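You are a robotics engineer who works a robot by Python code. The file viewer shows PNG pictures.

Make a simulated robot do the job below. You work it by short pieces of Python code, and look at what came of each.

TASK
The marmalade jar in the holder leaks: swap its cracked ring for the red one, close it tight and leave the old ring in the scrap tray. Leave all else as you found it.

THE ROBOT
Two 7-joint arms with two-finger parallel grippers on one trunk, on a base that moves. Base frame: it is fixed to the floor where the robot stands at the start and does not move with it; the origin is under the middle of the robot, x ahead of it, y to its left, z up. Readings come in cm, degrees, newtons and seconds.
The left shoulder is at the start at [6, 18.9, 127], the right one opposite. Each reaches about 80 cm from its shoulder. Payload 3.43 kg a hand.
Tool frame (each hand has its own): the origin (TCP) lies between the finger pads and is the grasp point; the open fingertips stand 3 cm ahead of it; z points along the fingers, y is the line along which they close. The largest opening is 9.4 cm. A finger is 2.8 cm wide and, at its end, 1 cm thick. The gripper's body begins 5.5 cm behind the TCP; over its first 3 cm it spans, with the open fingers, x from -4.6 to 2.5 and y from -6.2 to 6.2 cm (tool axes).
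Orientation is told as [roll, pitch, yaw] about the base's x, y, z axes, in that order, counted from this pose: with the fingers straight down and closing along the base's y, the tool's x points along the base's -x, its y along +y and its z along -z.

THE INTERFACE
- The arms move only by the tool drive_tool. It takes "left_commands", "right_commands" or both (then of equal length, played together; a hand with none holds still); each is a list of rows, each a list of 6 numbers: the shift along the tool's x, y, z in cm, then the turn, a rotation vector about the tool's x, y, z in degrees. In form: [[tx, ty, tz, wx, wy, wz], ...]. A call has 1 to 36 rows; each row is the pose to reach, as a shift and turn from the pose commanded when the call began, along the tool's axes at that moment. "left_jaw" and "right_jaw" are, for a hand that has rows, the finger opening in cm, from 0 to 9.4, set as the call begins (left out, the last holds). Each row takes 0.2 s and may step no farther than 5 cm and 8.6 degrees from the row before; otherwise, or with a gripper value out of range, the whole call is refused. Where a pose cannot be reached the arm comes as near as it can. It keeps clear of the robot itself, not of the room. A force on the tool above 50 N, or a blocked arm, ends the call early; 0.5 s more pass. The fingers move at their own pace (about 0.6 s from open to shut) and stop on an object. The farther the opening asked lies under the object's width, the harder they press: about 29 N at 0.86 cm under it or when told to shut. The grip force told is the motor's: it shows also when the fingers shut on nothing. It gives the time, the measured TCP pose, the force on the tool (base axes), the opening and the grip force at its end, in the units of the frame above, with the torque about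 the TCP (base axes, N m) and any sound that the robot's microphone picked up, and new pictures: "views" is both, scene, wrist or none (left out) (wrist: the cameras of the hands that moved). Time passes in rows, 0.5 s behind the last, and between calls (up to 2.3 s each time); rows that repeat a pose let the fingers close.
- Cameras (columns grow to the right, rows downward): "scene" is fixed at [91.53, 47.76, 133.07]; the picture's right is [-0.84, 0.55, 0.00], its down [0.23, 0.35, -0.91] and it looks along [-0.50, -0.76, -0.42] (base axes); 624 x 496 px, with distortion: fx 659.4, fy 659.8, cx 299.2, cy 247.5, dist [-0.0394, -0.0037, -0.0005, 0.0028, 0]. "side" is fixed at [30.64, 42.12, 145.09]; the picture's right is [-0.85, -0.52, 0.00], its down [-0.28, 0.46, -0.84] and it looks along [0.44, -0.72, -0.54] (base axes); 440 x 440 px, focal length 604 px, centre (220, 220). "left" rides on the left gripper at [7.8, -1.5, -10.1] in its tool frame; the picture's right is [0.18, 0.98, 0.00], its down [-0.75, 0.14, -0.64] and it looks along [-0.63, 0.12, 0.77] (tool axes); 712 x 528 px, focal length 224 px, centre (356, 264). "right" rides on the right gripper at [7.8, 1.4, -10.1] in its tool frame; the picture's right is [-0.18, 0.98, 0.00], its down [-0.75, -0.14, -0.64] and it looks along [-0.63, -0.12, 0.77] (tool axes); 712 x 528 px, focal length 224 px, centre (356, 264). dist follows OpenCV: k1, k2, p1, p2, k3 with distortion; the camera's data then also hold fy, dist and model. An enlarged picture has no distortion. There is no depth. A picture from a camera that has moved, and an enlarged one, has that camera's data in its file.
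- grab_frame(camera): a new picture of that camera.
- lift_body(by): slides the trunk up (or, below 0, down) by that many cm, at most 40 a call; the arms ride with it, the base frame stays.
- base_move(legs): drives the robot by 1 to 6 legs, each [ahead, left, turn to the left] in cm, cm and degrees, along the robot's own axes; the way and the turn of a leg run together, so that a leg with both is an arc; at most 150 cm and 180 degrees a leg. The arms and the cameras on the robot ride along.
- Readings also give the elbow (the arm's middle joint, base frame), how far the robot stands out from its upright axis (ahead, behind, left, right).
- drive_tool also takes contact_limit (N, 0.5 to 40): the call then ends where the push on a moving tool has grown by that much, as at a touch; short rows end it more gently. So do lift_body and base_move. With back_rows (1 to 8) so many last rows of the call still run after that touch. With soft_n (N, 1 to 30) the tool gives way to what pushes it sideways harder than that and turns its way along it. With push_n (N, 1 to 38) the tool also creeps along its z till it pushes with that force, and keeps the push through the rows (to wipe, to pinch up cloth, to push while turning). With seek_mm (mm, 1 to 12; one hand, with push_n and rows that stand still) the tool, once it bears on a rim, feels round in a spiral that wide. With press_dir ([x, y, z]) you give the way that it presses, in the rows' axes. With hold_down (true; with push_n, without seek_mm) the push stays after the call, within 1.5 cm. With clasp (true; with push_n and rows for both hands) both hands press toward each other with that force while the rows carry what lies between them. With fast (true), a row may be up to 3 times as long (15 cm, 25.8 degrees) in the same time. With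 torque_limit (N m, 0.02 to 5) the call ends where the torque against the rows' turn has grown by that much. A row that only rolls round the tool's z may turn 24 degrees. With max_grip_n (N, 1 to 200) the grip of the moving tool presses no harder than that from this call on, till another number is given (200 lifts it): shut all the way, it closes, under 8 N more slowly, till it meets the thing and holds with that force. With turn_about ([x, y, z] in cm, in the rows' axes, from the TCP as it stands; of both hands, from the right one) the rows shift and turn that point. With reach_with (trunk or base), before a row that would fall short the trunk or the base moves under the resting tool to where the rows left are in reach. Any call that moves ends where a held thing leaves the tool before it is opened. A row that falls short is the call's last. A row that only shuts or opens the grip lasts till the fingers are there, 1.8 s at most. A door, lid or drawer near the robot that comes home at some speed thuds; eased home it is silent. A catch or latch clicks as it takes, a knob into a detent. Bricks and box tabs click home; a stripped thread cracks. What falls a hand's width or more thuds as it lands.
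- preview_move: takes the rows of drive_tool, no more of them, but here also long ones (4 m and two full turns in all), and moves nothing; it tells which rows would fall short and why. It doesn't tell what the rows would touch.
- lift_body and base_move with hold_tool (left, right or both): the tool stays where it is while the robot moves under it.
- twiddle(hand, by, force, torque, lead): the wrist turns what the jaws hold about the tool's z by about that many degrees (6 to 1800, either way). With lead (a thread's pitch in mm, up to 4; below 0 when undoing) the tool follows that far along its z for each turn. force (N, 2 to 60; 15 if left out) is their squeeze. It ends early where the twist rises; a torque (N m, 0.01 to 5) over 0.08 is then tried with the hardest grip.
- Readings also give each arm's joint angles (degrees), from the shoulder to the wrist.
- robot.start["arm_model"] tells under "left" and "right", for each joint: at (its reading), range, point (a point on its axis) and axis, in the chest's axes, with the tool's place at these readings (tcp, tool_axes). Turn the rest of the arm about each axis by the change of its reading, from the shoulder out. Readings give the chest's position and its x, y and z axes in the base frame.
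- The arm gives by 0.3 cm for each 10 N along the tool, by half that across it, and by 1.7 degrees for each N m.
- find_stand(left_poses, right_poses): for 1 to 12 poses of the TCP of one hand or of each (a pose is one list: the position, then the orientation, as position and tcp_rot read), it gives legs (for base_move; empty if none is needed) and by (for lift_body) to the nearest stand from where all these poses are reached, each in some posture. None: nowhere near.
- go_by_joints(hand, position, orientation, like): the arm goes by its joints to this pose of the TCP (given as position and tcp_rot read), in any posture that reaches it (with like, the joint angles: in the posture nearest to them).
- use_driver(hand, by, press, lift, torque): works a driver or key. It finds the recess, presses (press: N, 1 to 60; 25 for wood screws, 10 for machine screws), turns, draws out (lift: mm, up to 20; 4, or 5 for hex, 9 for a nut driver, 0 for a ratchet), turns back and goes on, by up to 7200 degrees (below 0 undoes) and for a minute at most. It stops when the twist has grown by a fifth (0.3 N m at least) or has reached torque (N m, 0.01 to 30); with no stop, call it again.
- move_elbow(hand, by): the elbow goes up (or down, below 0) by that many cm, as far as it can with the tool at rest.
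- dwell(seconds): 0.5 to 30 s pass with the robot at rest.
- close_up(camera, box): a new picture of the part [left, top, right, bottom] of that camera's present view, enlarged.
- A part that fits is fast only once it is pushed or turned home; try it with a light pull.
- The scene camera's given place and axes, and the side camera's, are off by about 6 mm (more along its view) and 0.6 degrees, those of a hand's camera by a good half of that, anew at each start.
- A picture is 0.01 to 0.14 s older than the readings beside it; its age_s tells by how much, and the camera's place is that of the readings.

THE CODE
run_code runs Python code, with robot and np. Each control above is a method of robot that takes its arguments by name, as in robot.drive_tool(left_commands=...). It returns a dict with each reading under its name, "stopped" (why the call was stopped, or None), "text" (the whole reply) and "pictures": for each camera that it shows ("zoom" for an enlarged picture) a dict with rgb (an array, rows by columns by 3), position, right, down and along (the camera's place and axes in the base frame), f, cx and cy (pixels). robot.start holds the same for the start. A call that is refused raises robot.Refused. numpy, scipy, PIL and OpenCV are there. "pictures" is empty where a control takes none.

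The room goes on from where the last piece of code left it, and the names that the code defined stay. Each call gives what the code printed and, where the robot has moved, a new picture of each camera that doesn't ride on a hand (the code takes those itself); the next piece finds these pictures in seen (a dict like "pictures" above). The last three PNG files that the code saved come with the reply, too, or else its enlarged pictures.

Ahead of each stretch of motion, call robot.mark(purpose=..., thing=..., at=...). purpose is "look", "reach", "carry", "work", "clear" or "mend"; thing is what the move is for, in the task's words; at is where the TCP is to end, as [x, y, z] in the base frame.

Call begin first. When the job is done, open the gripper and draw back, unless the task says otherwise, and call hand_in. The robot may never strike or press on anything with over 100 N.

Request:
begin()

```text
The code runs in /workdir/runs/start0.
time: 0.0
left_position: [33.35, 10.44, 116.76]
left_tcp_rot: [-0.2, 0.1, 0.0]
left_ft_force: [-0.7, 0.3, 0.5]
left_moment: [0.0, -0.01, 0.01]
left_opening: 9.41
left_grasp_force: 0.0
left_joint angles: [-17.2, 2.7, 17.0, 122.7, 0.1, 37.5, 17.1]
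left_elbow: [15.16, 16.06, 156.81]
right_position: [32.9, -11.9, 109.3]
right_tcp_rot: [-0.1, 0.0, 0.0]
right_ft_force: [-0.1, 0.5, 0.0]
right_moment: [0.0, 0.02, 0.0]
right_opening: 9.41
right_grasp_force: 0.0
right_joint angles: [-14.6, 14.4, 17.0, 128.5, 0.0, 20.1, 14.7]
right_elbow: [20.61, -15.08, 154.27]
trunk travel left (down, up): [-84.2, 14.8]
robot x, y, heading: [-0.27, -0.15, 0.2]
stands out: [38.6, 23.0, 27.1, 26.9]
chest position: [0.16, -0.04, 126.99]
chest axes: [[1.0, 0.0, -0.001], [0.0, 1.0, 0.0], [0.001, 0.0, 1.0]]
at 0 s; pictures: scene, side
```

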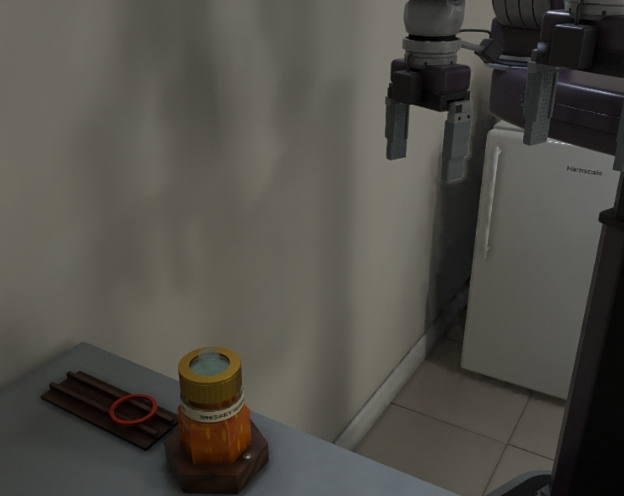

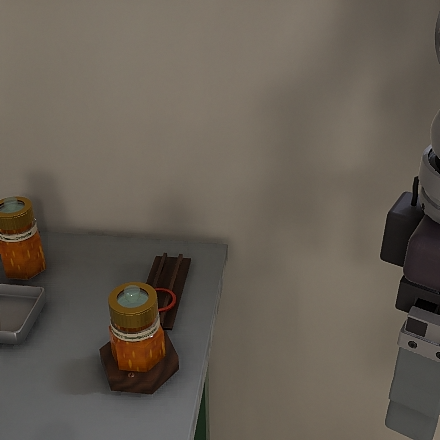

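```python
from PIL import Image
import json
print(robot.start.keys())
print(robot.start["arm_model"])
def save(p,name,scale=1):
    im=Image.fromarray(p['rgb'])
    if scale!=1: im=im.resize((int(im.width*scale),int(im.height*scale)),Image.LANCZOS)
    im.save(name)
z1=robot.close_up(camera="scene",box=[140,335,300,495])['pictures']['zoom']
z2=robot.close_up(camera="side",box=[75,255,215,395])['pictures']['zoom']
z3=robot.close_up(camera="scene",box=[30,340,190,470])['pictures']['zoom']
for z in (z1,z2,z3): print({k:(v if k!='rgb' else v.shape) for k,v in z.items()})
save(z1,'a.png');save(z2,'b.png');save(z3,'c.png')
```

```text
dict_keys(['stopped', 'text', 'time', 'left_position', 'left_tcp_rot', 'left_ft_force', 'left_moment', 'left_opening', 'left_grasp_force', 'left_joint angles', 'left_elbow', 'right_position', 'right_tcp_rot', 'right_ft_force', 'right_moment', 'right_opening', 'right_grasp_force', 'right_joint angles', 'right_elbow', 'trunk travel left (down, up)', 'robot x, y, heading', 'stands out', 'chest position', 'chest axes', 'pictures', 'arm_model'])
{'left': {'at': [-17.16, 2.72, 16.98, 122.73, 0.07, 37.48, 17.09], 'range': [[-129.0, 129.0], [-18.0, 155.0], [-26.0, 95.0], [2.0, 147.0], [-164.0, 164.0], [-115.0, 55.0], [-172.0, 172.0]], 'point': [[5.88, 18.88, -9.95], [5.87, 18.88, 0.05], [6.58, 18.66, 15.9], [14.8, 16.12, 29.69], [22.47, 13.75, 24.95], [33.2, 10.44, 10.38], [33.22, 10.43, 3.38]], 'axis': [[-0.001, 0.0, 1.0], [0.2951, 0.9555, 0.0003], [0.2951, 0.9555, 0.0003], [0.2951, 0.9555, 0.0003], [-0.5833, 0.1799, 0.7921], [0.2941, 0.9558, -0.0005], [-0.0022, 0.0012, 1.0]], 'slides': [False, False, False, False, False, False, False], 'tcp': [33.24, 10.42, -10.12], 'tool_axes': [[-1.0, 0.0003, -0.0022], [0.0003, 1.0, -0.0012], [0.0022, -0.0012, -1.0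]]}, 'right': {'at': [-14.64, 14.43, 16.99, 128.51, -0.01, 20.08, 14.66], 'range': [[-129.0, 129.0], [-18.0, 155.0], [-26.0, 95.0], [2.0, 147.0], [-164.0, 164.0], [-115.0, 55.0], [-172.0, 172.0]], 'point': [[5.88, -18.88, -9.95], [5.87, -18.88, 0.05], [9.69, -17.88, 15.43], [20.54, -15.04, 27.18], [26.58, -13.47, 20.24], [32.7, -11.87, 2.98], [32.71, -11.87, -4.02]], 'axis': [[0.001, 0.0, -1.0], [-0.2528, 0.9675, -0.0002], [-0.2528, 0.9675, -0.0002], [-0.2528, 0.9675, -0.0002], [0.3331, 0.0868, -0.9389], [-0.2531, 0.9675, -0.0003], [0.001, -0.0001, -1.0]], 'slides': [False, False, False, False, False, False, False], 'tcp': [32.72, -11.87, -17.52], 'tool_axes': [[-1.0, 0.0, -0.001], [0.0, 1.0, -0.0001], [0.001, -0.0001, -1.0]]}}
{'position': array([ 91.53,  47.76, 133.07]), 'right': array([-0.8362,  0.5485,  0.    ]), 'down': array([ 0.2294,  0.3497, -0.9084]), 'along': array([-0.4982, -0.7595, -0.4182]), 'f': 2016.9, 'cx': 557.3, 'cy': -267.7, 'age_s': 0.104, 'rgb': (497, 624, 3)}
{'position': array([ 30.64,  42.12, 145.09]), 'right': array([-0.8513, -0.5246,  0.    ]), 'down': array([-0.2847,  0.462 , -0.8399]), 'along': array([ 0.4407, -0.7151, -0.5427]), 'f': 1899.7, 'cx': 455.7, 'cy': -110.0, 'age_s': 0.102, 'rgb': (440, 440, 3)}
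{'position': array([ 91.53,  47.76, 133.07]), 'right': array([-0.8362,  0.5485,  0.    ]), 'down': array([ 0.2294,  0.3497, -0.9084]), 'along': array([-0.4982, -0.7595, -0.4182]), 'f': 2463.6, 'cx': 1027.8, 'cy': -346.6, 'age_s': 0.104, 'rgb': (497, 624, 3)}
at 0 s; pictures: a.png, b.png, c.png
```

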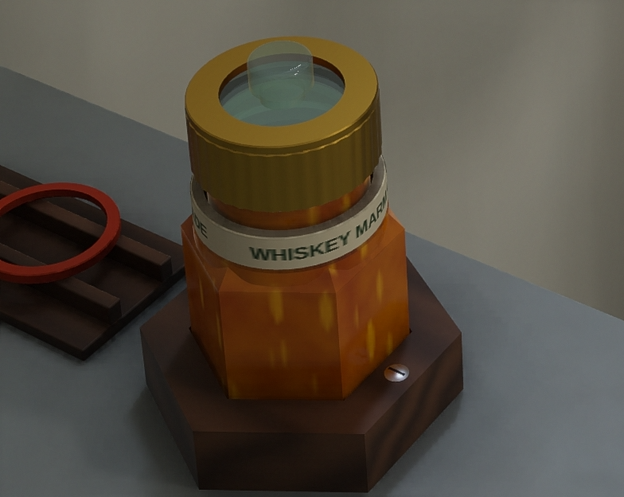

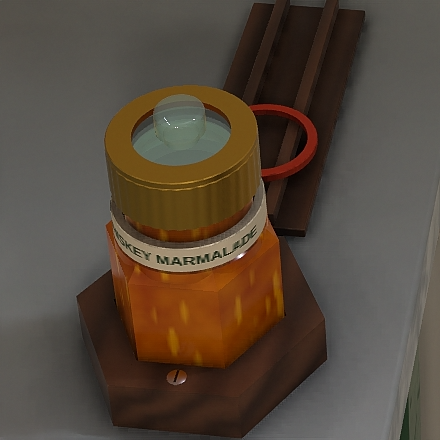

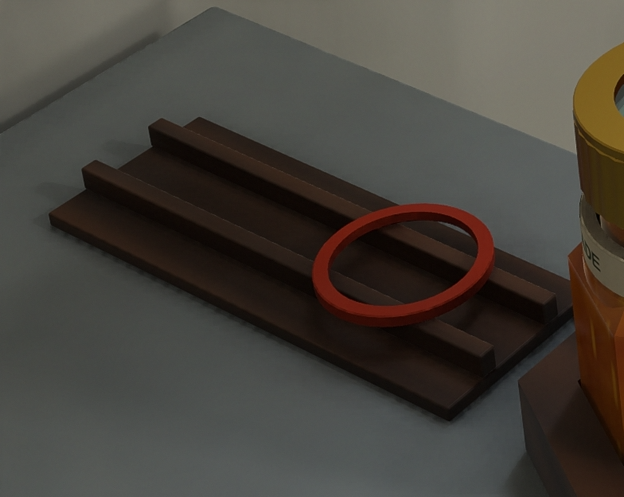

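```python
l=robot.grab_frame(camera="left")['pictures']['left']
r=robot.grab_frame(camera="right")['pictures']['right']
for z in (l,r): print({k:(v if k!='rgb' else v.shape) for k,v in z.items()})
save(l,'a.png',1.5);save(r,'b.png',1.5)
z4=robot.close_up(camera="side",box=[0,185,170,355])['pictures']['zoom'];save(z4,'c.png')
```

```text
{'position': array([ 25.65,   8.89, 126.72]), 'right': array([-0.1841,  0.9829, -0.0036]), 'down': array([0.7537, 0.1436, 0.6413]), 'along': array([ 0.6309,  0.1153, -0.7673]), 'f': 223.7, 'cx': 356.0, 'cy': 264.0, 'age_s': 0.042, 'rgb': (528, 712, 3)}
{'position': array([ 25.13, -10.51, 119.44]), 'right': array([ 0.1844,  0.9828, -0.001 ]), 'down': array([ 0.7547, -0.141 ,  0.6407]), 'along': array([ 0.6296, -0.119 , -0.7678]), 'f': 223.7, 'cx': 356.0, 'cy': 264.0, 'age_s': 0.048, 'rgb': (528, 712, 3)}
at 0 s; pictures: a.png, b.png, c.png
```

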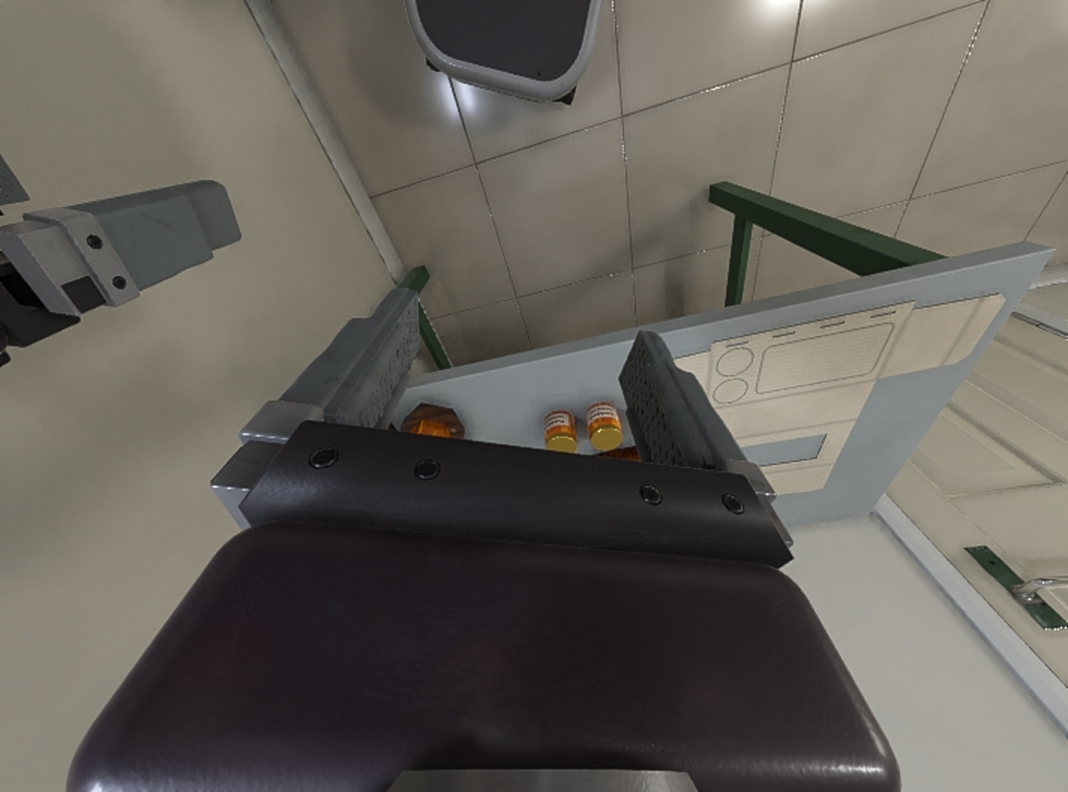

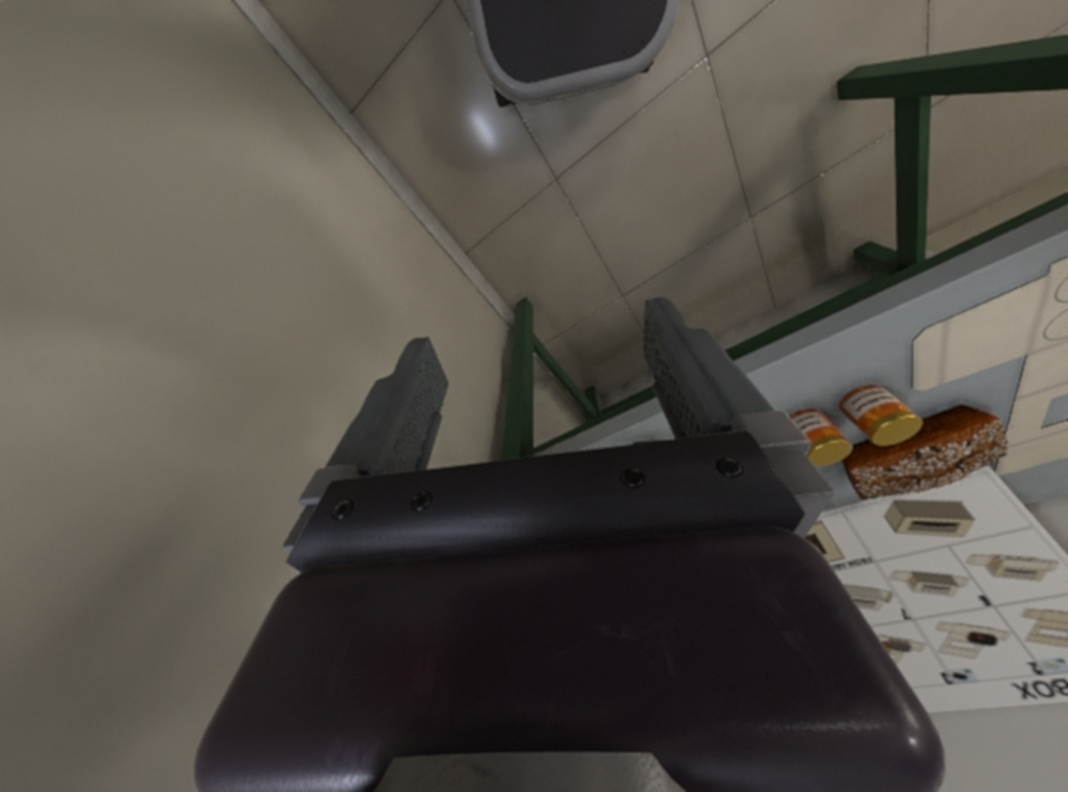

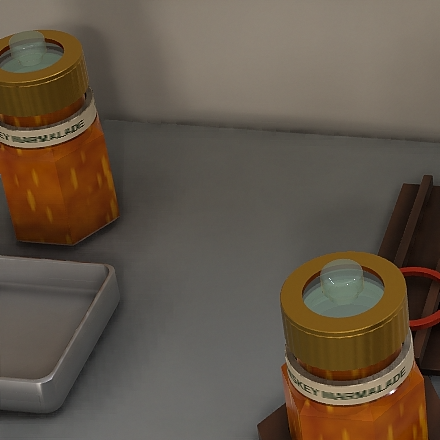

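```python
def ray(p,u,v):
    d=p['along']+p['right']*(u-p['cx'])/p['f']+p['down']*(v-p['cy'])/p['f']
    return np.array(p['position'],float), d/np.linalg.norm(d)
def tri(*rs):
    A=np.zeros((3,3));b=np.zeros(3)
    for o,d in rs:
        M=np.eye(3)-np.outer(d,d);A+=M;b+=M@o
    x=np.linalg.solve(A,b)
    return x,[float(np.linalg.norm((np.eye(3)-np.outer(d,d))@(x-o))) for o,d in rs]
def onz(p,u,v,z):
    o,d=ray(p,u,v);return o+d*(z-o[2])/d[2]
def proj(p,X):
    X=np.atleast_2d(X)-p['position']
    z=X@p['along']
    return np.stack([p['cx']+p['f']*(X@p['right'])/z,p['cy']+p['f']*(X@p['down'])/z],-1)
print('screw',tri(ray(z1,396,373),ray(z2,177,377)))
print('band top',tri(ray(z1,282,90),ray(z2,181,134)))
s1=robot.close_up(camera="scene",box=[158,335,264,420])['pictures']['zoom']
s2=robot.close_up(camera="side",box=[95,273,172,350])['pictures']['zoom']
s3=robot.close_up(camera="side",box=[125,245,215,335])['pictures']['zoom']
save(s1,'a.png',1.5);save(s2,'b.png',2);save(s3,'c.png',2)
```

```text
screw (array([68.21313054,  2.56200652, 87.13478432]), [0.14916347263406318, 0.1491634726340559])
band top (array([69.88521935, -1.01234348, 96.58489959]), [0.07943349458959967, 0.07943349458959545])
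at 0 s; pictures: a.png, b.png, c.png
```

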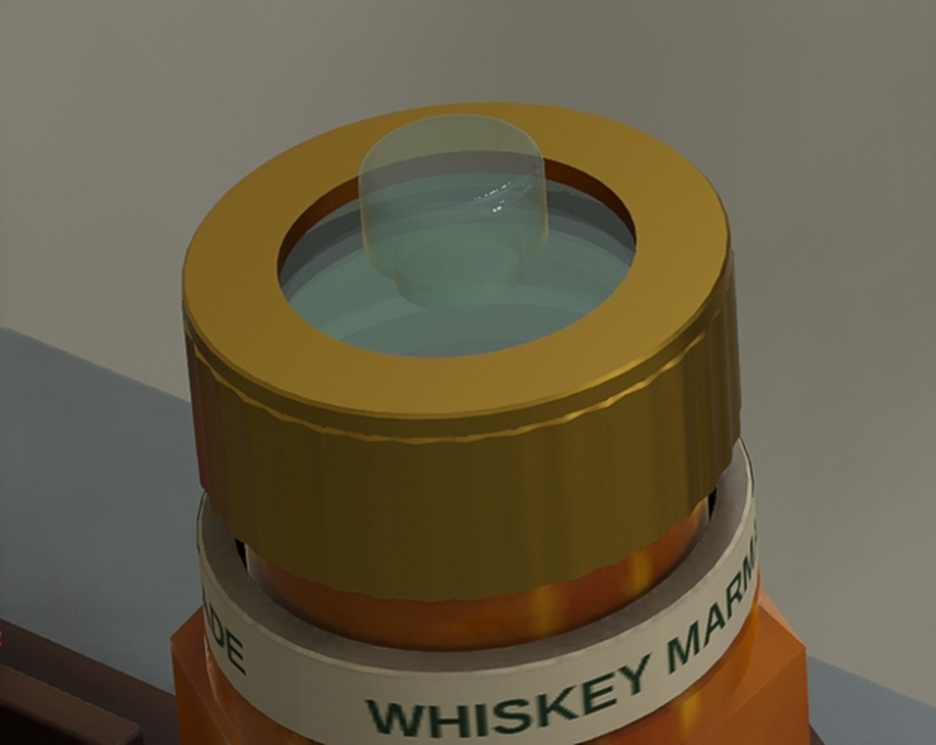

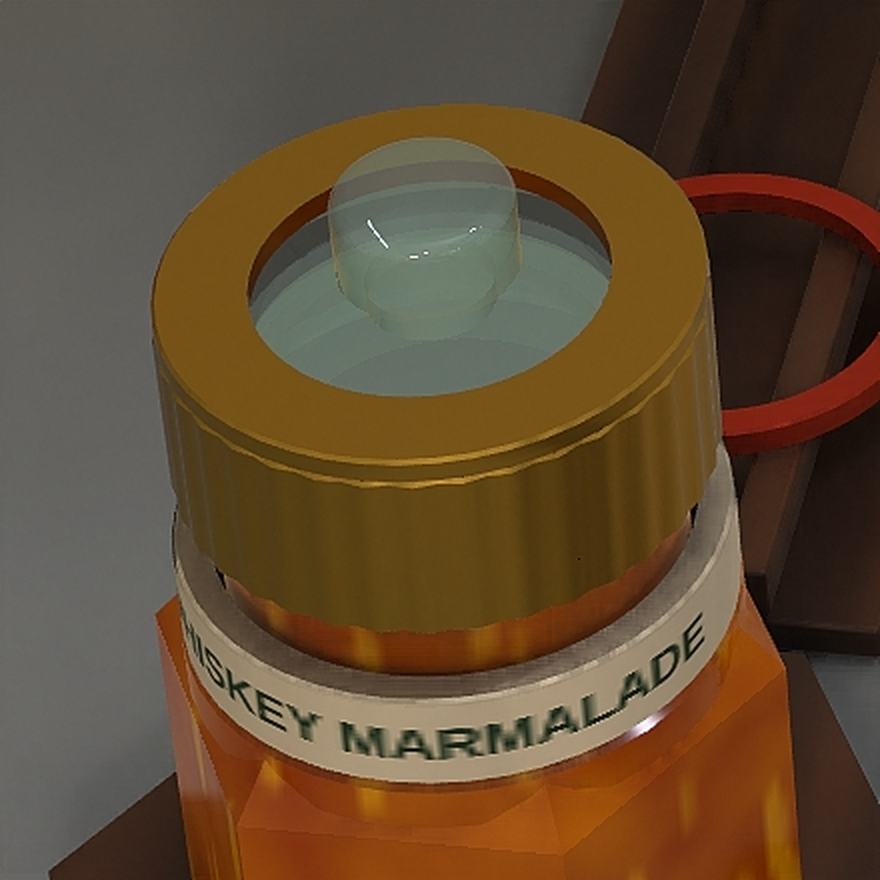

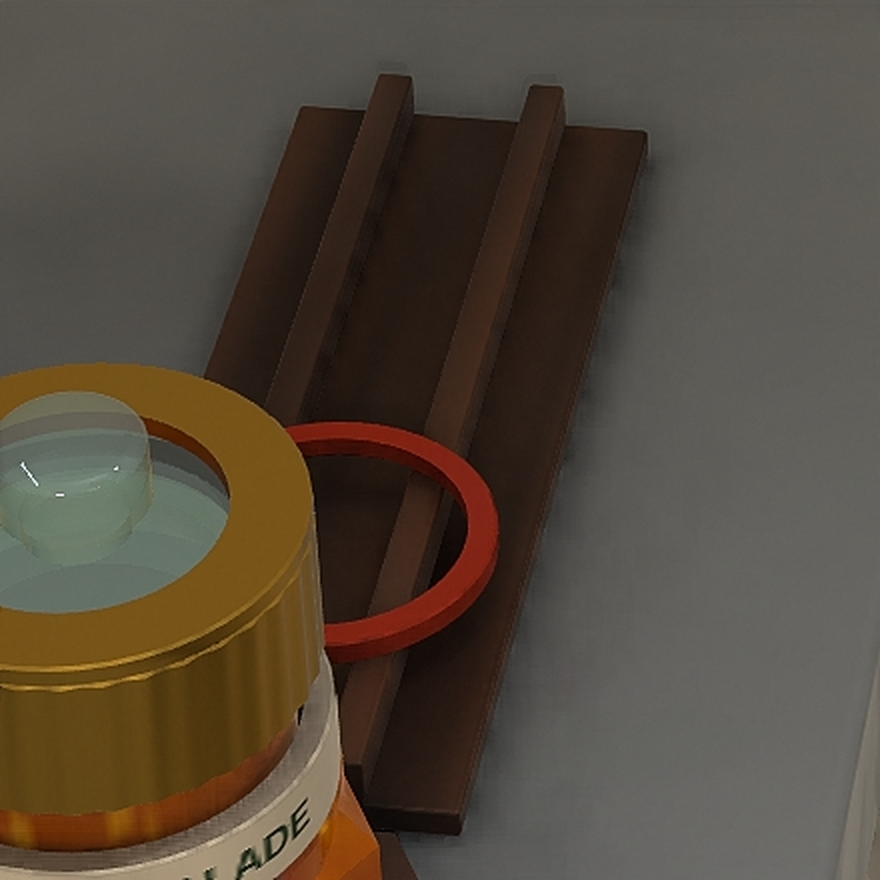

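```python
np.set_printoptions(precision=2,suppress=True)
def T(a,b,n): print(n,*tri(ray(z3,*a),ray(s3,b[0]/2,b[1]/2)))
T((49,213),(301,107),'plate far L')
T((199,117),(647,131),'plate far R')
T((83,166),(379,74),'rail1 far a')
T((97,160),(411,76),'rail1 far b')
T((149,124),(530,85),'rail2 far a')
T((163,118),(563,87),'rail2 far b')
T((556,295),(364,768),'rail2 near b')
side0=robot.start['pictures']['side']
print('table corner',tri(ray(z3,215,7),ray(side0,228,244)))
from scipy.optimize import least_squares
def fitcircle(obs,x0,fixz=None):
    # obs: list of (pic, pts)
    def res(x):
        z=x[2] if fixz is None else fixz
        out=[]
        for p,pts in obs:
            for u,v in pts:
                P=onz(p,u,v,z); out.append(np.hypot(*(P[:2]-x[:2]))-x[3])
        if fixz is not None: out.append(x[2]-fixz)
        return np.array(out)
    s=least_squares(res,x0);return s.x,np.abs(s.fun).max()
a=np.array([(278,272),(300,213),(360,172),(545,158),(600,183),(636,235),(600,302),(520,344),(420,357),(330,337)])/1.5
b=np.array([(248,290),(275,226),(328,184),(520,172),(580,209),(612,268),(575,343),(500,385),(410,397),(300,367)])/2
print('band hole',fitcircle([(s1,a),(s2,b)],[70,-1,96.5,2]))
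a=np.array([(184,285),(230,192),(330,128),(480,102),(620,122),(700,170),(728,230),(680,320),(560,392),(410,414),(260,383)])/1.5
b=np.array([(154,300),(200,195),(300,127),(450,104),(600,140),(680,200),(707,270),(660,367),(550,436),(410,457),(250,423)])/2
print('band outer',fitcircle([(s1,a),(s2,b)],[70,-1,96.5,3]))
a=np.array([(313,270),(335,233),(380,209),(425,203),(470,213),(494,245),(475,282),(430,310),(380,318),(335,304)])
b=np.array([(300,426),(350,421),(420,435),(475,472),(498,525),(475,580),(420,623),(340,645)])/2
print('red ring',fitcircle([(z3,a),(s3,b)],[70,-10,86,3]))
a=np.array([(329,268),(350,235),(385,217),(425,212),(460,221),(478,246),(460,278),(425,299),(380,306),(345,294)])
b=np.array([(310,441),(350,437),(410,450),(455,485),(469,525),(450,570),(400,607),(340,623)])/2
print('red ring in',fitcircle([(z3,a),(s3,b)],[70,-10,86,3]))
print('knob top',tri(ray(s1,452/1.5,155/1.5),ray(s2,422/2,190/2)))
```

```text
plate far L [ 82.75 -21.86  84.85] [0.1724981570114935, 0.17249815701147792]
plate far R [ 77.31 -24.4   84.86] [0.1687080471575507, 0.16870804715756865]
rail1 far a [ 81.42 -22.39  85.76] [0.14746184078535868, 0.1474618407853585]
rail1 far b [ 80.95 -22.66  85.68] [0.18852612669584476, 0.18852612669584626]
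rail2 far a [ 79.05 -23.49  85.77] [0.13477772445372127, 0.13477772445371608]
rail2 far b [ 78.56 -23.75  85.71] [0.17700581763622353, 0.17700581763623918]
rail2 near b [71.42 -8.3  85.79] [0.13916010174752783, 0.1391601017475446]
table corner (array([ 74.65, -31.91,  84.22]), [0.2125693752545502, 0.21256937525454545])
band hole (array([69.93, -1.02, 96.63,  1.97]), np.float64(0.17893292950332929))
band outer (array([69.95, -1.01, 96.63,  2.96]), np.float64(0.23008618027534622))
red ring (array([ 74.81, -11.73,  86.28,   2.67]), np.float64(0.25119220523740715))
red ring in (array([ 74.81, -11.79,  86.28,   2.21]), np.float64(0.30137682878955996))
knob top (array([69.86, -1.02, 97.87]), [0.07069019868016747, 0.07069019868016282])
at 0 s; pictures: none, as the robot has not moved
```

```python
TZ=84.3
for n,uv,z in [('tray top far-right',(108,264),86.5),('tray top near-right',(45,383),86.5),('tray bottom near right',(50,412),TZ),('tray bottom far right',(120,296),TZ),('tray top far left edge',(0,257),86.5),('tray near left edge',(0,379),86.5),('jar2 base',(72,246),TZ),('jar2 top',(30,58),96.3)]:
    print(n,onz(z4,*uv,z))
for z in (86,86.5,87): print(z,onz(z4,45,383,z),onz(z4,114,268,z))
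print('edge',onz(side0,228,244,TZ),onz(side0,193,438,TZ),onz(side0,45,233,TZ))
for n,uv,z in [('small jar1',(563,443),90.5),('small jar2',(606,436),90.5),('edge',(412,385),TZ),('edge',(1053,250),TZ),('base front',(540,101),15),('base front',(445,70),15),('wall',(378,200),0),('wall',(275,0),0),('leg',(718,190),0),('leg R',(420,270),0),('holder',(432,403),TZ)]:
    print(n,onz(l,uv[0]/1.5,uv[1]/1.5,z))
for n,uv,z in [('small jar1',(828,451),90.5),('small jar2',(896,429),90.5),('bread',(860,480),88),('bread',(1000,430),88),('wall',(512,315),0),('wall',(262,0),0)]:
    print(n,onz(r,uv[0]/1.5,uv[1]/1.5,z))
print(tri(ray(l,563/1.5,443/1.5),ray(r,828/1.5,451/1.5)))
print(tri(ray(l,606/1.5,436/1.5),ray(r,896/1.5,429/1.5)))
zz=robot.close_up(camera="side",box=[0,265,90,355])['pictures']['zoom'];save(zz,'a.png',2)
zl=robot.close_up(camera="left",box=[250,200,450,340])['pictures']['zoom'];save(zl,'b.png',1.4)
print(robot.find_stand(left_poses=[[69.9,-1,97,0,0,0],[69.9,-1,106,0,0,0]],right_poses=[[69.9,-1,97,0,0,0],[69.9,-1,106,0,0,0],[74.8,-11.8,88,0,0,25],[88,0,91,0,0,25]])['text'])
```

```text
tray top far-right [91.48 -4.8  86.5 ]
tray top near-right [86.98  4.2  86.5 ]
tray bottom near right [87.15  4.21 84.3 ]
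tray bottom far right [90.95 -4.78 84.3 ]
tray top far left edge [97.41 -1.91 86.5 ]
tray near left edge [89.27  5.25 86.5 ]
jar2 base [96.96 -6.66 84.3 ]
jar2 top [99.4 -8.4 96.3]
86 [87.46  3.87 86.  ] [91.42 -5.12 86.  ]
86.5 [86.98  4.2  86.5 ] [90.91 -4.72 86.5 ]
87 [86.5   4.52 87.  ] [90.4  -4.32 87.  ]
edge [ 74.76 -32.14  84.3 ] [57.67  4.38 84.3 ] [104.47 -17.86  84.3 ]
small jar1 [64.16 20.67 90.5 ]
small jar2 [61.33 26.87 90.5 ]
edge [61.93 -4.41 84.3 ]
edge [26.38 72.33 84.3 ]
base front [22.71  9.45 15.  ]
base front [ 21.43 -14.02  15.  ]
wall [ 56.35 -38.4    0.  ]
wall [ 15.95 -58.81   0.  ]
leg [32.98 70.58  0.  ]
leg R [ 77.3  -25.41   0.  ]
holder [65.24 -1.28 84.3 ]
small jar1 [65.02 20.84 90.5 ]
small jar2 [62.14 27.51 90.5 ]
bread [76.69 30.86 88.  ]
bread [68.08 44.47 88.  ]
wall [ 81.5  -29.86   0.  ]
wall [ -7.06 -69.27   0.  ]
(array([64.43, 20.61, 90.61]), [0.27873100238289905, 0.2787310023828734])
(array([60.99, 26.56, 91.14]), [0.21912624816175924, 0.21912624816175966])
legs: [[37.5, 0.0, 0.0]]
by: -10.0
at 0 s; pictures: scene, side, a.png, b.png
```

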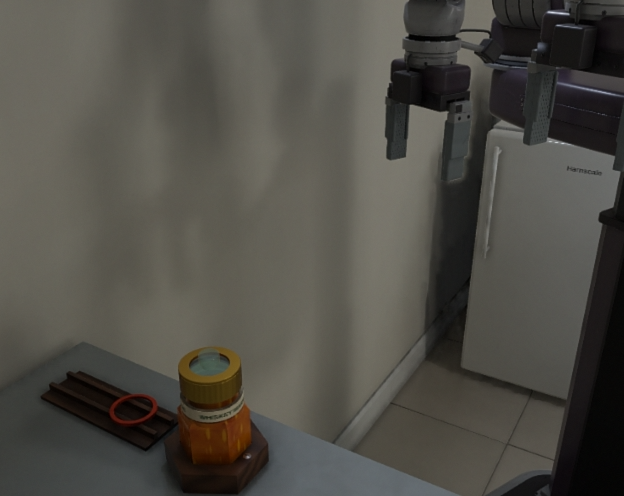

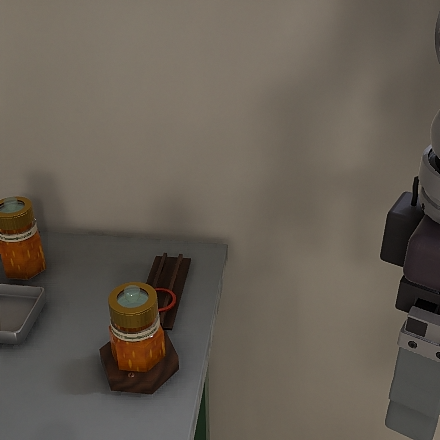

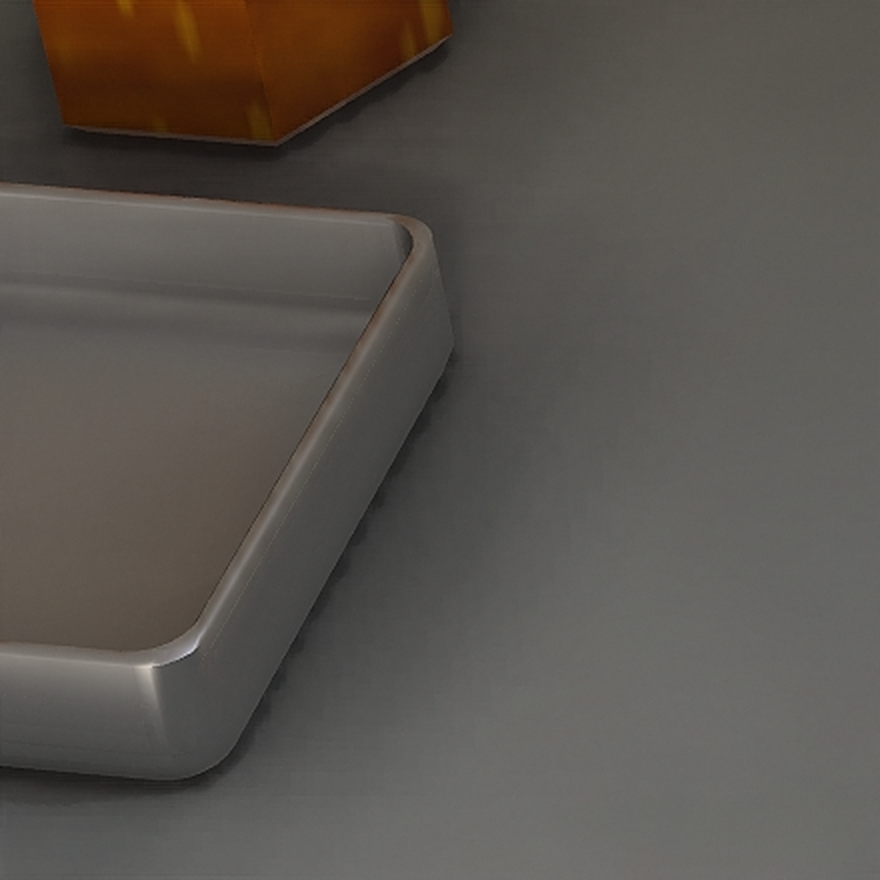

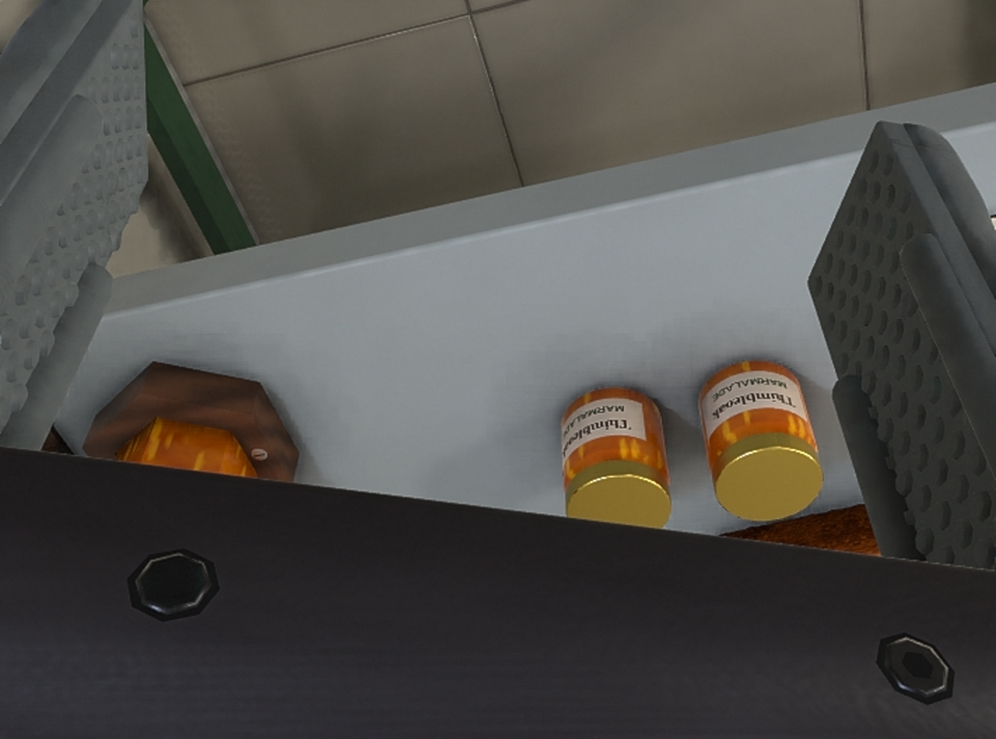

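```python
from scipy.spatial.transform import Rotation as Rot
R0=np.diag([-1.,1,-1])
N=np.array([0.908,0.42,0]);Tt=np.array([-0.42,0.908,0])
def Rof(rpy): return Rot.from_euler('xyz',rpy,degrees=True).as_matrix()@R0
S=dict(robot.start)
def upd(res,show=True,hands=('left','right')):
    for k,v in res.items():
        if k!='pictures': S[k]=v
    if show:
        print('t',res.get('time'),'stopped:',res.get('stopped'))
        for h in hands:
            if h+'_position' in res:
                print(' ',h,res[h+'_position'],res[h+'_tcp_rot'],'F',res[h+'_ft_force'],'M',res[h+'_moment'],'open',res[h+'_opening'],'g',res[h+'_grasp_force'],'j',res[h+'_joint angles'])
        for k in res:
            if k not in robot.start: print('  ',k,res[k])
    return res
robot.mark(purpose="reach",thing="screw band of the marmalade jar in the holder",at=[69.9,-1.0,109.3])
res=robot.base_move(legs=[[34.5,-10.5,24.6]]);print(res['text']);upd(res,False)
r=robot.grab_frame(camera="right")['pictures']['right'];save(r,'a.png',1.5)
l=robot.grab_frame(camera="left")['pictures']['left'];save(l,'b.png',1.5)
```

```text
time: 2.8
left_position: [61.4, 20.63, 116.77]
left_tcp_rot: [-0.1, 0.2, 24.4]
left_ft_force: [1.1, 0.6, -0.4]
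left_moment: [0.02, 0.01, -0.02]
left_opening: 9.41
left_grasp_force: 0.1
left_joint angles: [-17.1, 2.8, 17.0, 122.7, 0.1, 37.5, 17.0]
left_elbow: [42.18, 18.17, 156.65]
right_position: [70.25, 0.14, 109.26]
right_tcp_rot: [-0.1, 0.3, 24.6]
right_ft_force: [0.4, -0.2, 0.3]
right_moment: [0.05, 0.01, 0.01]
right_opening: 9.41
right_grasp_force: 0.0
right_joint angles: [-14.6, 14.5, 17.0, 128.4, 0.0, 20.2, 14.6]
right_elbow: [60.38, -8.1, 154.32]
trunk travel left (down, up): [-84.2, 14.8]
robot x, y, heading: [34.93, -2.43, 24.6]
stands out: [38.7, 25.5, 27.1, 26.9]
chest position: [35.47, -2.74, 126.95]
chest axes: [[0.9096, 0.4155, -0.0019], [-0.4155, 0.9096, 0.0002], [0.0018, 0.0006, 1.0]]
at 3 s; pictures: scene, side, a.png, b.png
```

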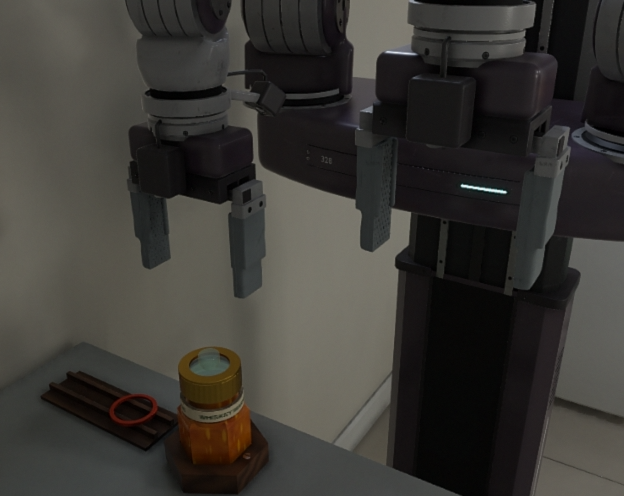

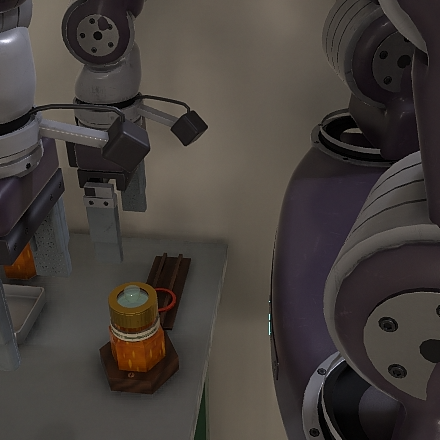

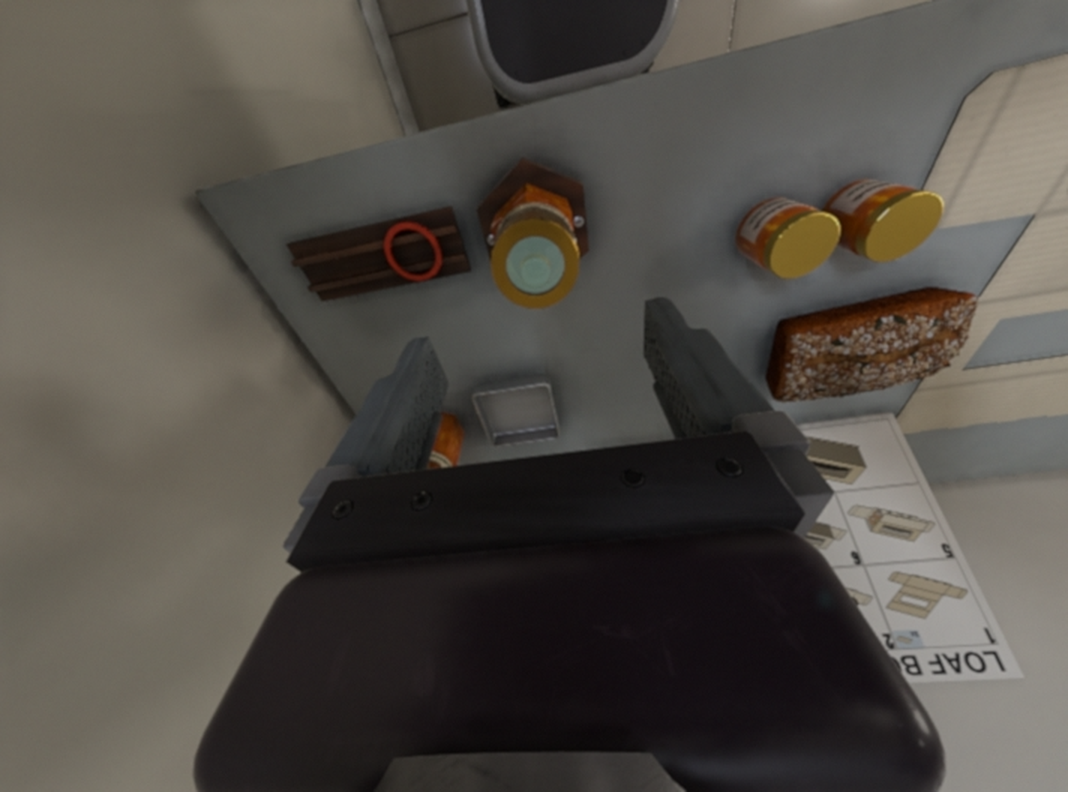

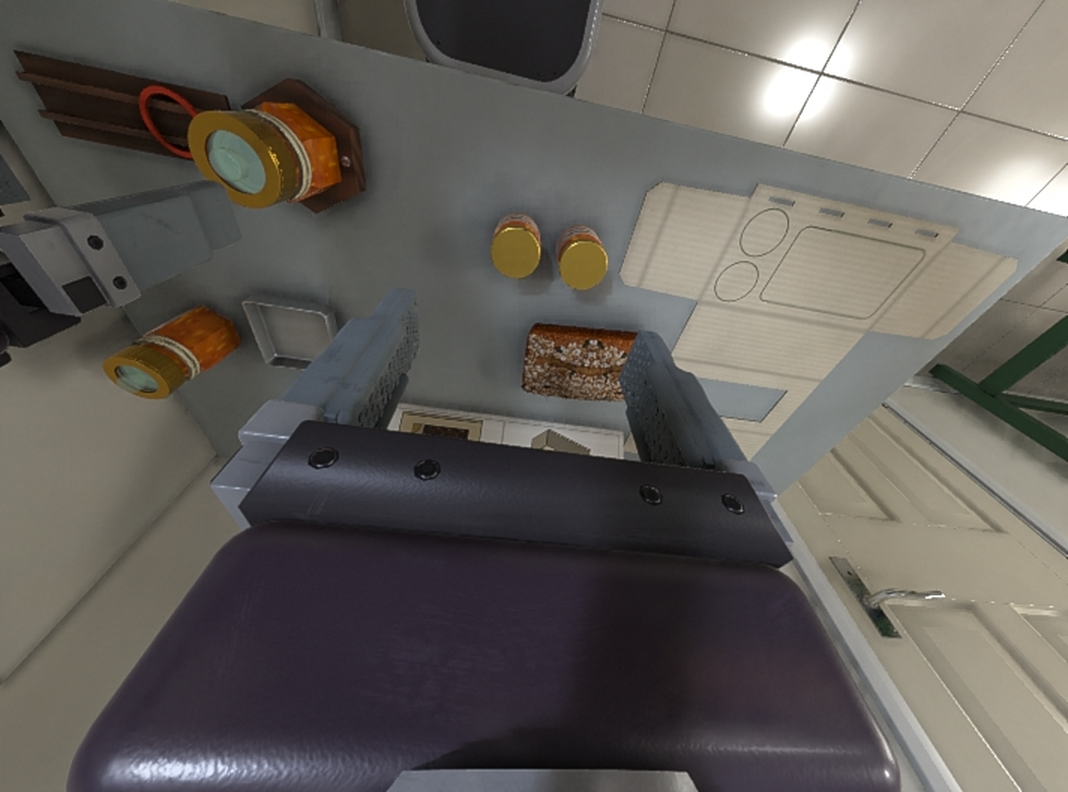

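```python
def cu(cam,box): return robot.close_up(camera=cam,box=[int(round(b)) for b in box])['pictures']['zoom']
rj=cu('right',[298,122,418,211]);save(rj,'a.png',1.4)
rr=cu('right',[215,122,335,211])
rt=cu('right',[285,230,405,319])
lj=cu('left',[105,58,235,154])
sf=cu('scene',[125,200,275,320]);save(sf,'b.png',1.5)
df=cu('side',[75,185,160,270]);save(df,'c.png',2)
S0=dict(S)
for uv in [(473,395),(549,381),(559,438),(493,445)]: print('tray',onz(r,uv[0]/1.5,uv[1]/1.5,86.4))
print('band',onz(r,535/1.5,263/1.5,96.6),onz(l,235/1.5,161/1.5,96.6))
```

```text
tray [90.79 -2.74 86.4 ]
tray [86.3   6.08 86.4 ]
tray [95.79 10.2  86.4 ]
tray [99.52  1.29 86.4 ]
band [69.67  0.13 96.6 ] [69.82 -0.61 96.6 ]
at 3 s; pictures: a.png, b.png, c.png
```

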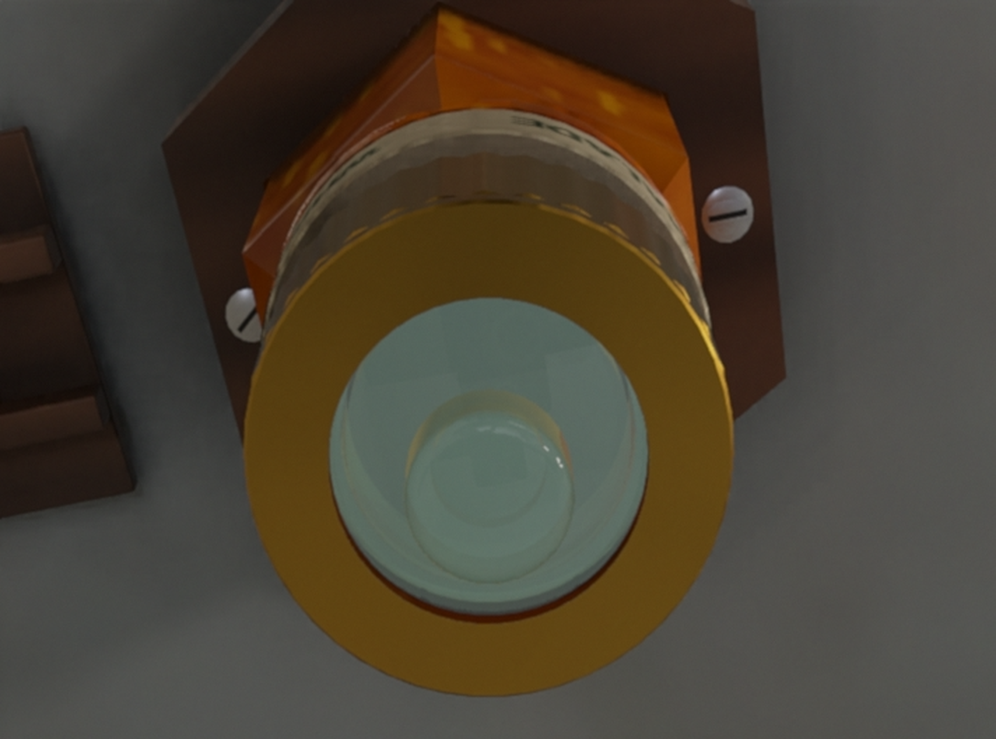

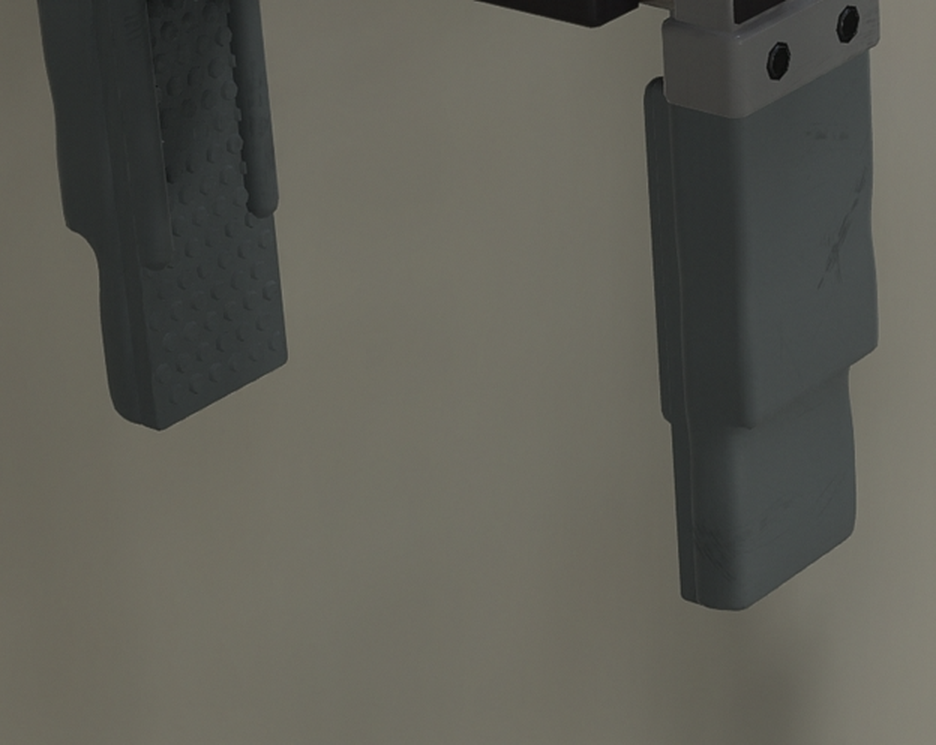

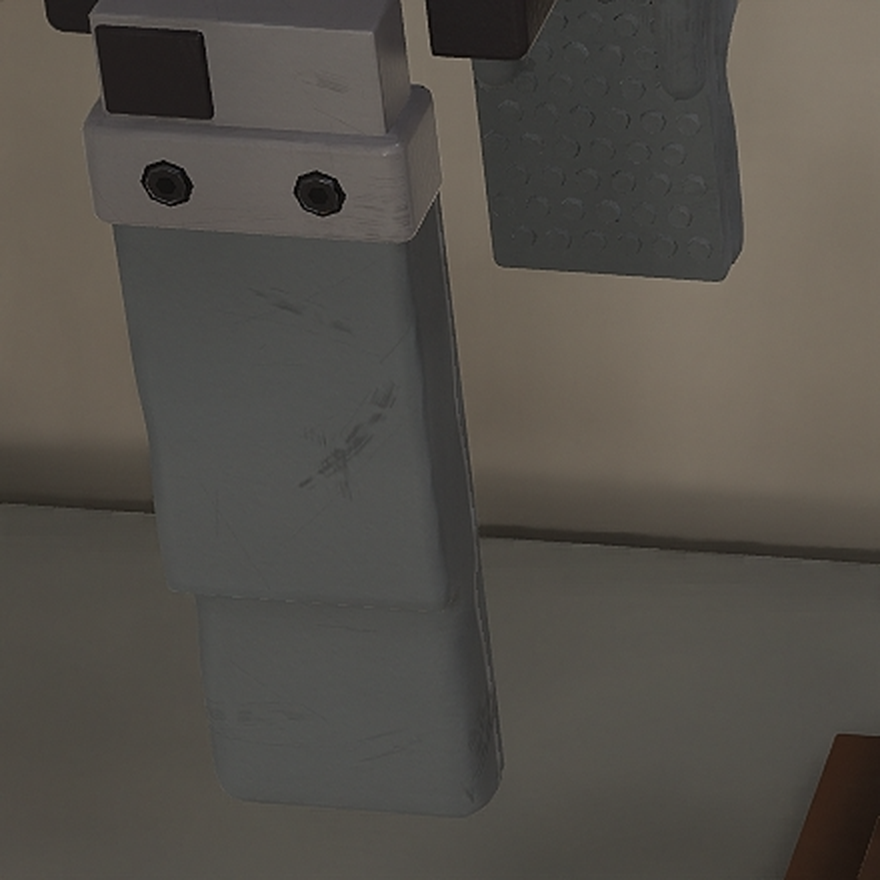

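```python
def pose(h,s=None):
    s=s or S
    return np.array(s[h+'_position'],float),Rof(s[h+'_tcp_rot'])
p,R=pose('right')
def tt(a,b,n):
    x,e=tri(ray(sf,a[0]/1.5,a[1]/1.5),ray(df,b[0]/2,b[1]/2));print(n,x,'tool',R.T@(x-p),e[0]);return x
A=tt((160,432),(495,266),'-y finger inner -x corner')
B=tt((288,361),(727,282),'-y finger inner +x corner')
C=tt((779,61),(167,183),'screw -x');D=tt((848,23),(320,193),'screw +x')
for s in (-1,1):
  for x in (-1.4,1.4):
    X=p+R@np.array([x,s*4.7,3]);print(s,x,proj(sf,X)*1.5,proj(df,X)*2,proj(r,X)*1.5)
rf1=cu('right',[225,205,345,294]);save(rf1,'a.png',1.4)
rf2=cu('right',[385,180,505,269]);save(rf2,'b.png',1.4)
save(rr,'c.png',1.4)
```

```text
-y finger inner -x corner [ 73.43  -4.76 106.09] tool [-0.86 -5.78  3.18] 0.0491815832677165
-y finger inner +x corner [ 70.9   -5.92 106.1 ] tool [ 1.92 -5.78  3.18] 0.03159223310365539
screw -x [ 68.3    5.28 114.11] tool [-0.35  5.48 -4.86] 0.005719640328737794
screw +x [ 66.92   4.67 114.13] tool [ 1.16  5.49 -4.87] 0.015584780880917748
-1 -1.4 [[185.76 450.29]] [[424.46 303.33]] [[444.87 385.52]]
-1 1.4 [[316.22 378.04]] [[660.49 318.14]] [[422.59 336.89]]
1 -1.4 [[704.97 620.32]] [[183.05 786.53]] [[637.44 355.64]]
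1 1.4 [[826.22 535.87]] [[446.63 805.37]] [[638.04 299.29]]
at 3 s; pictures: a.png, b.png, c.png
```

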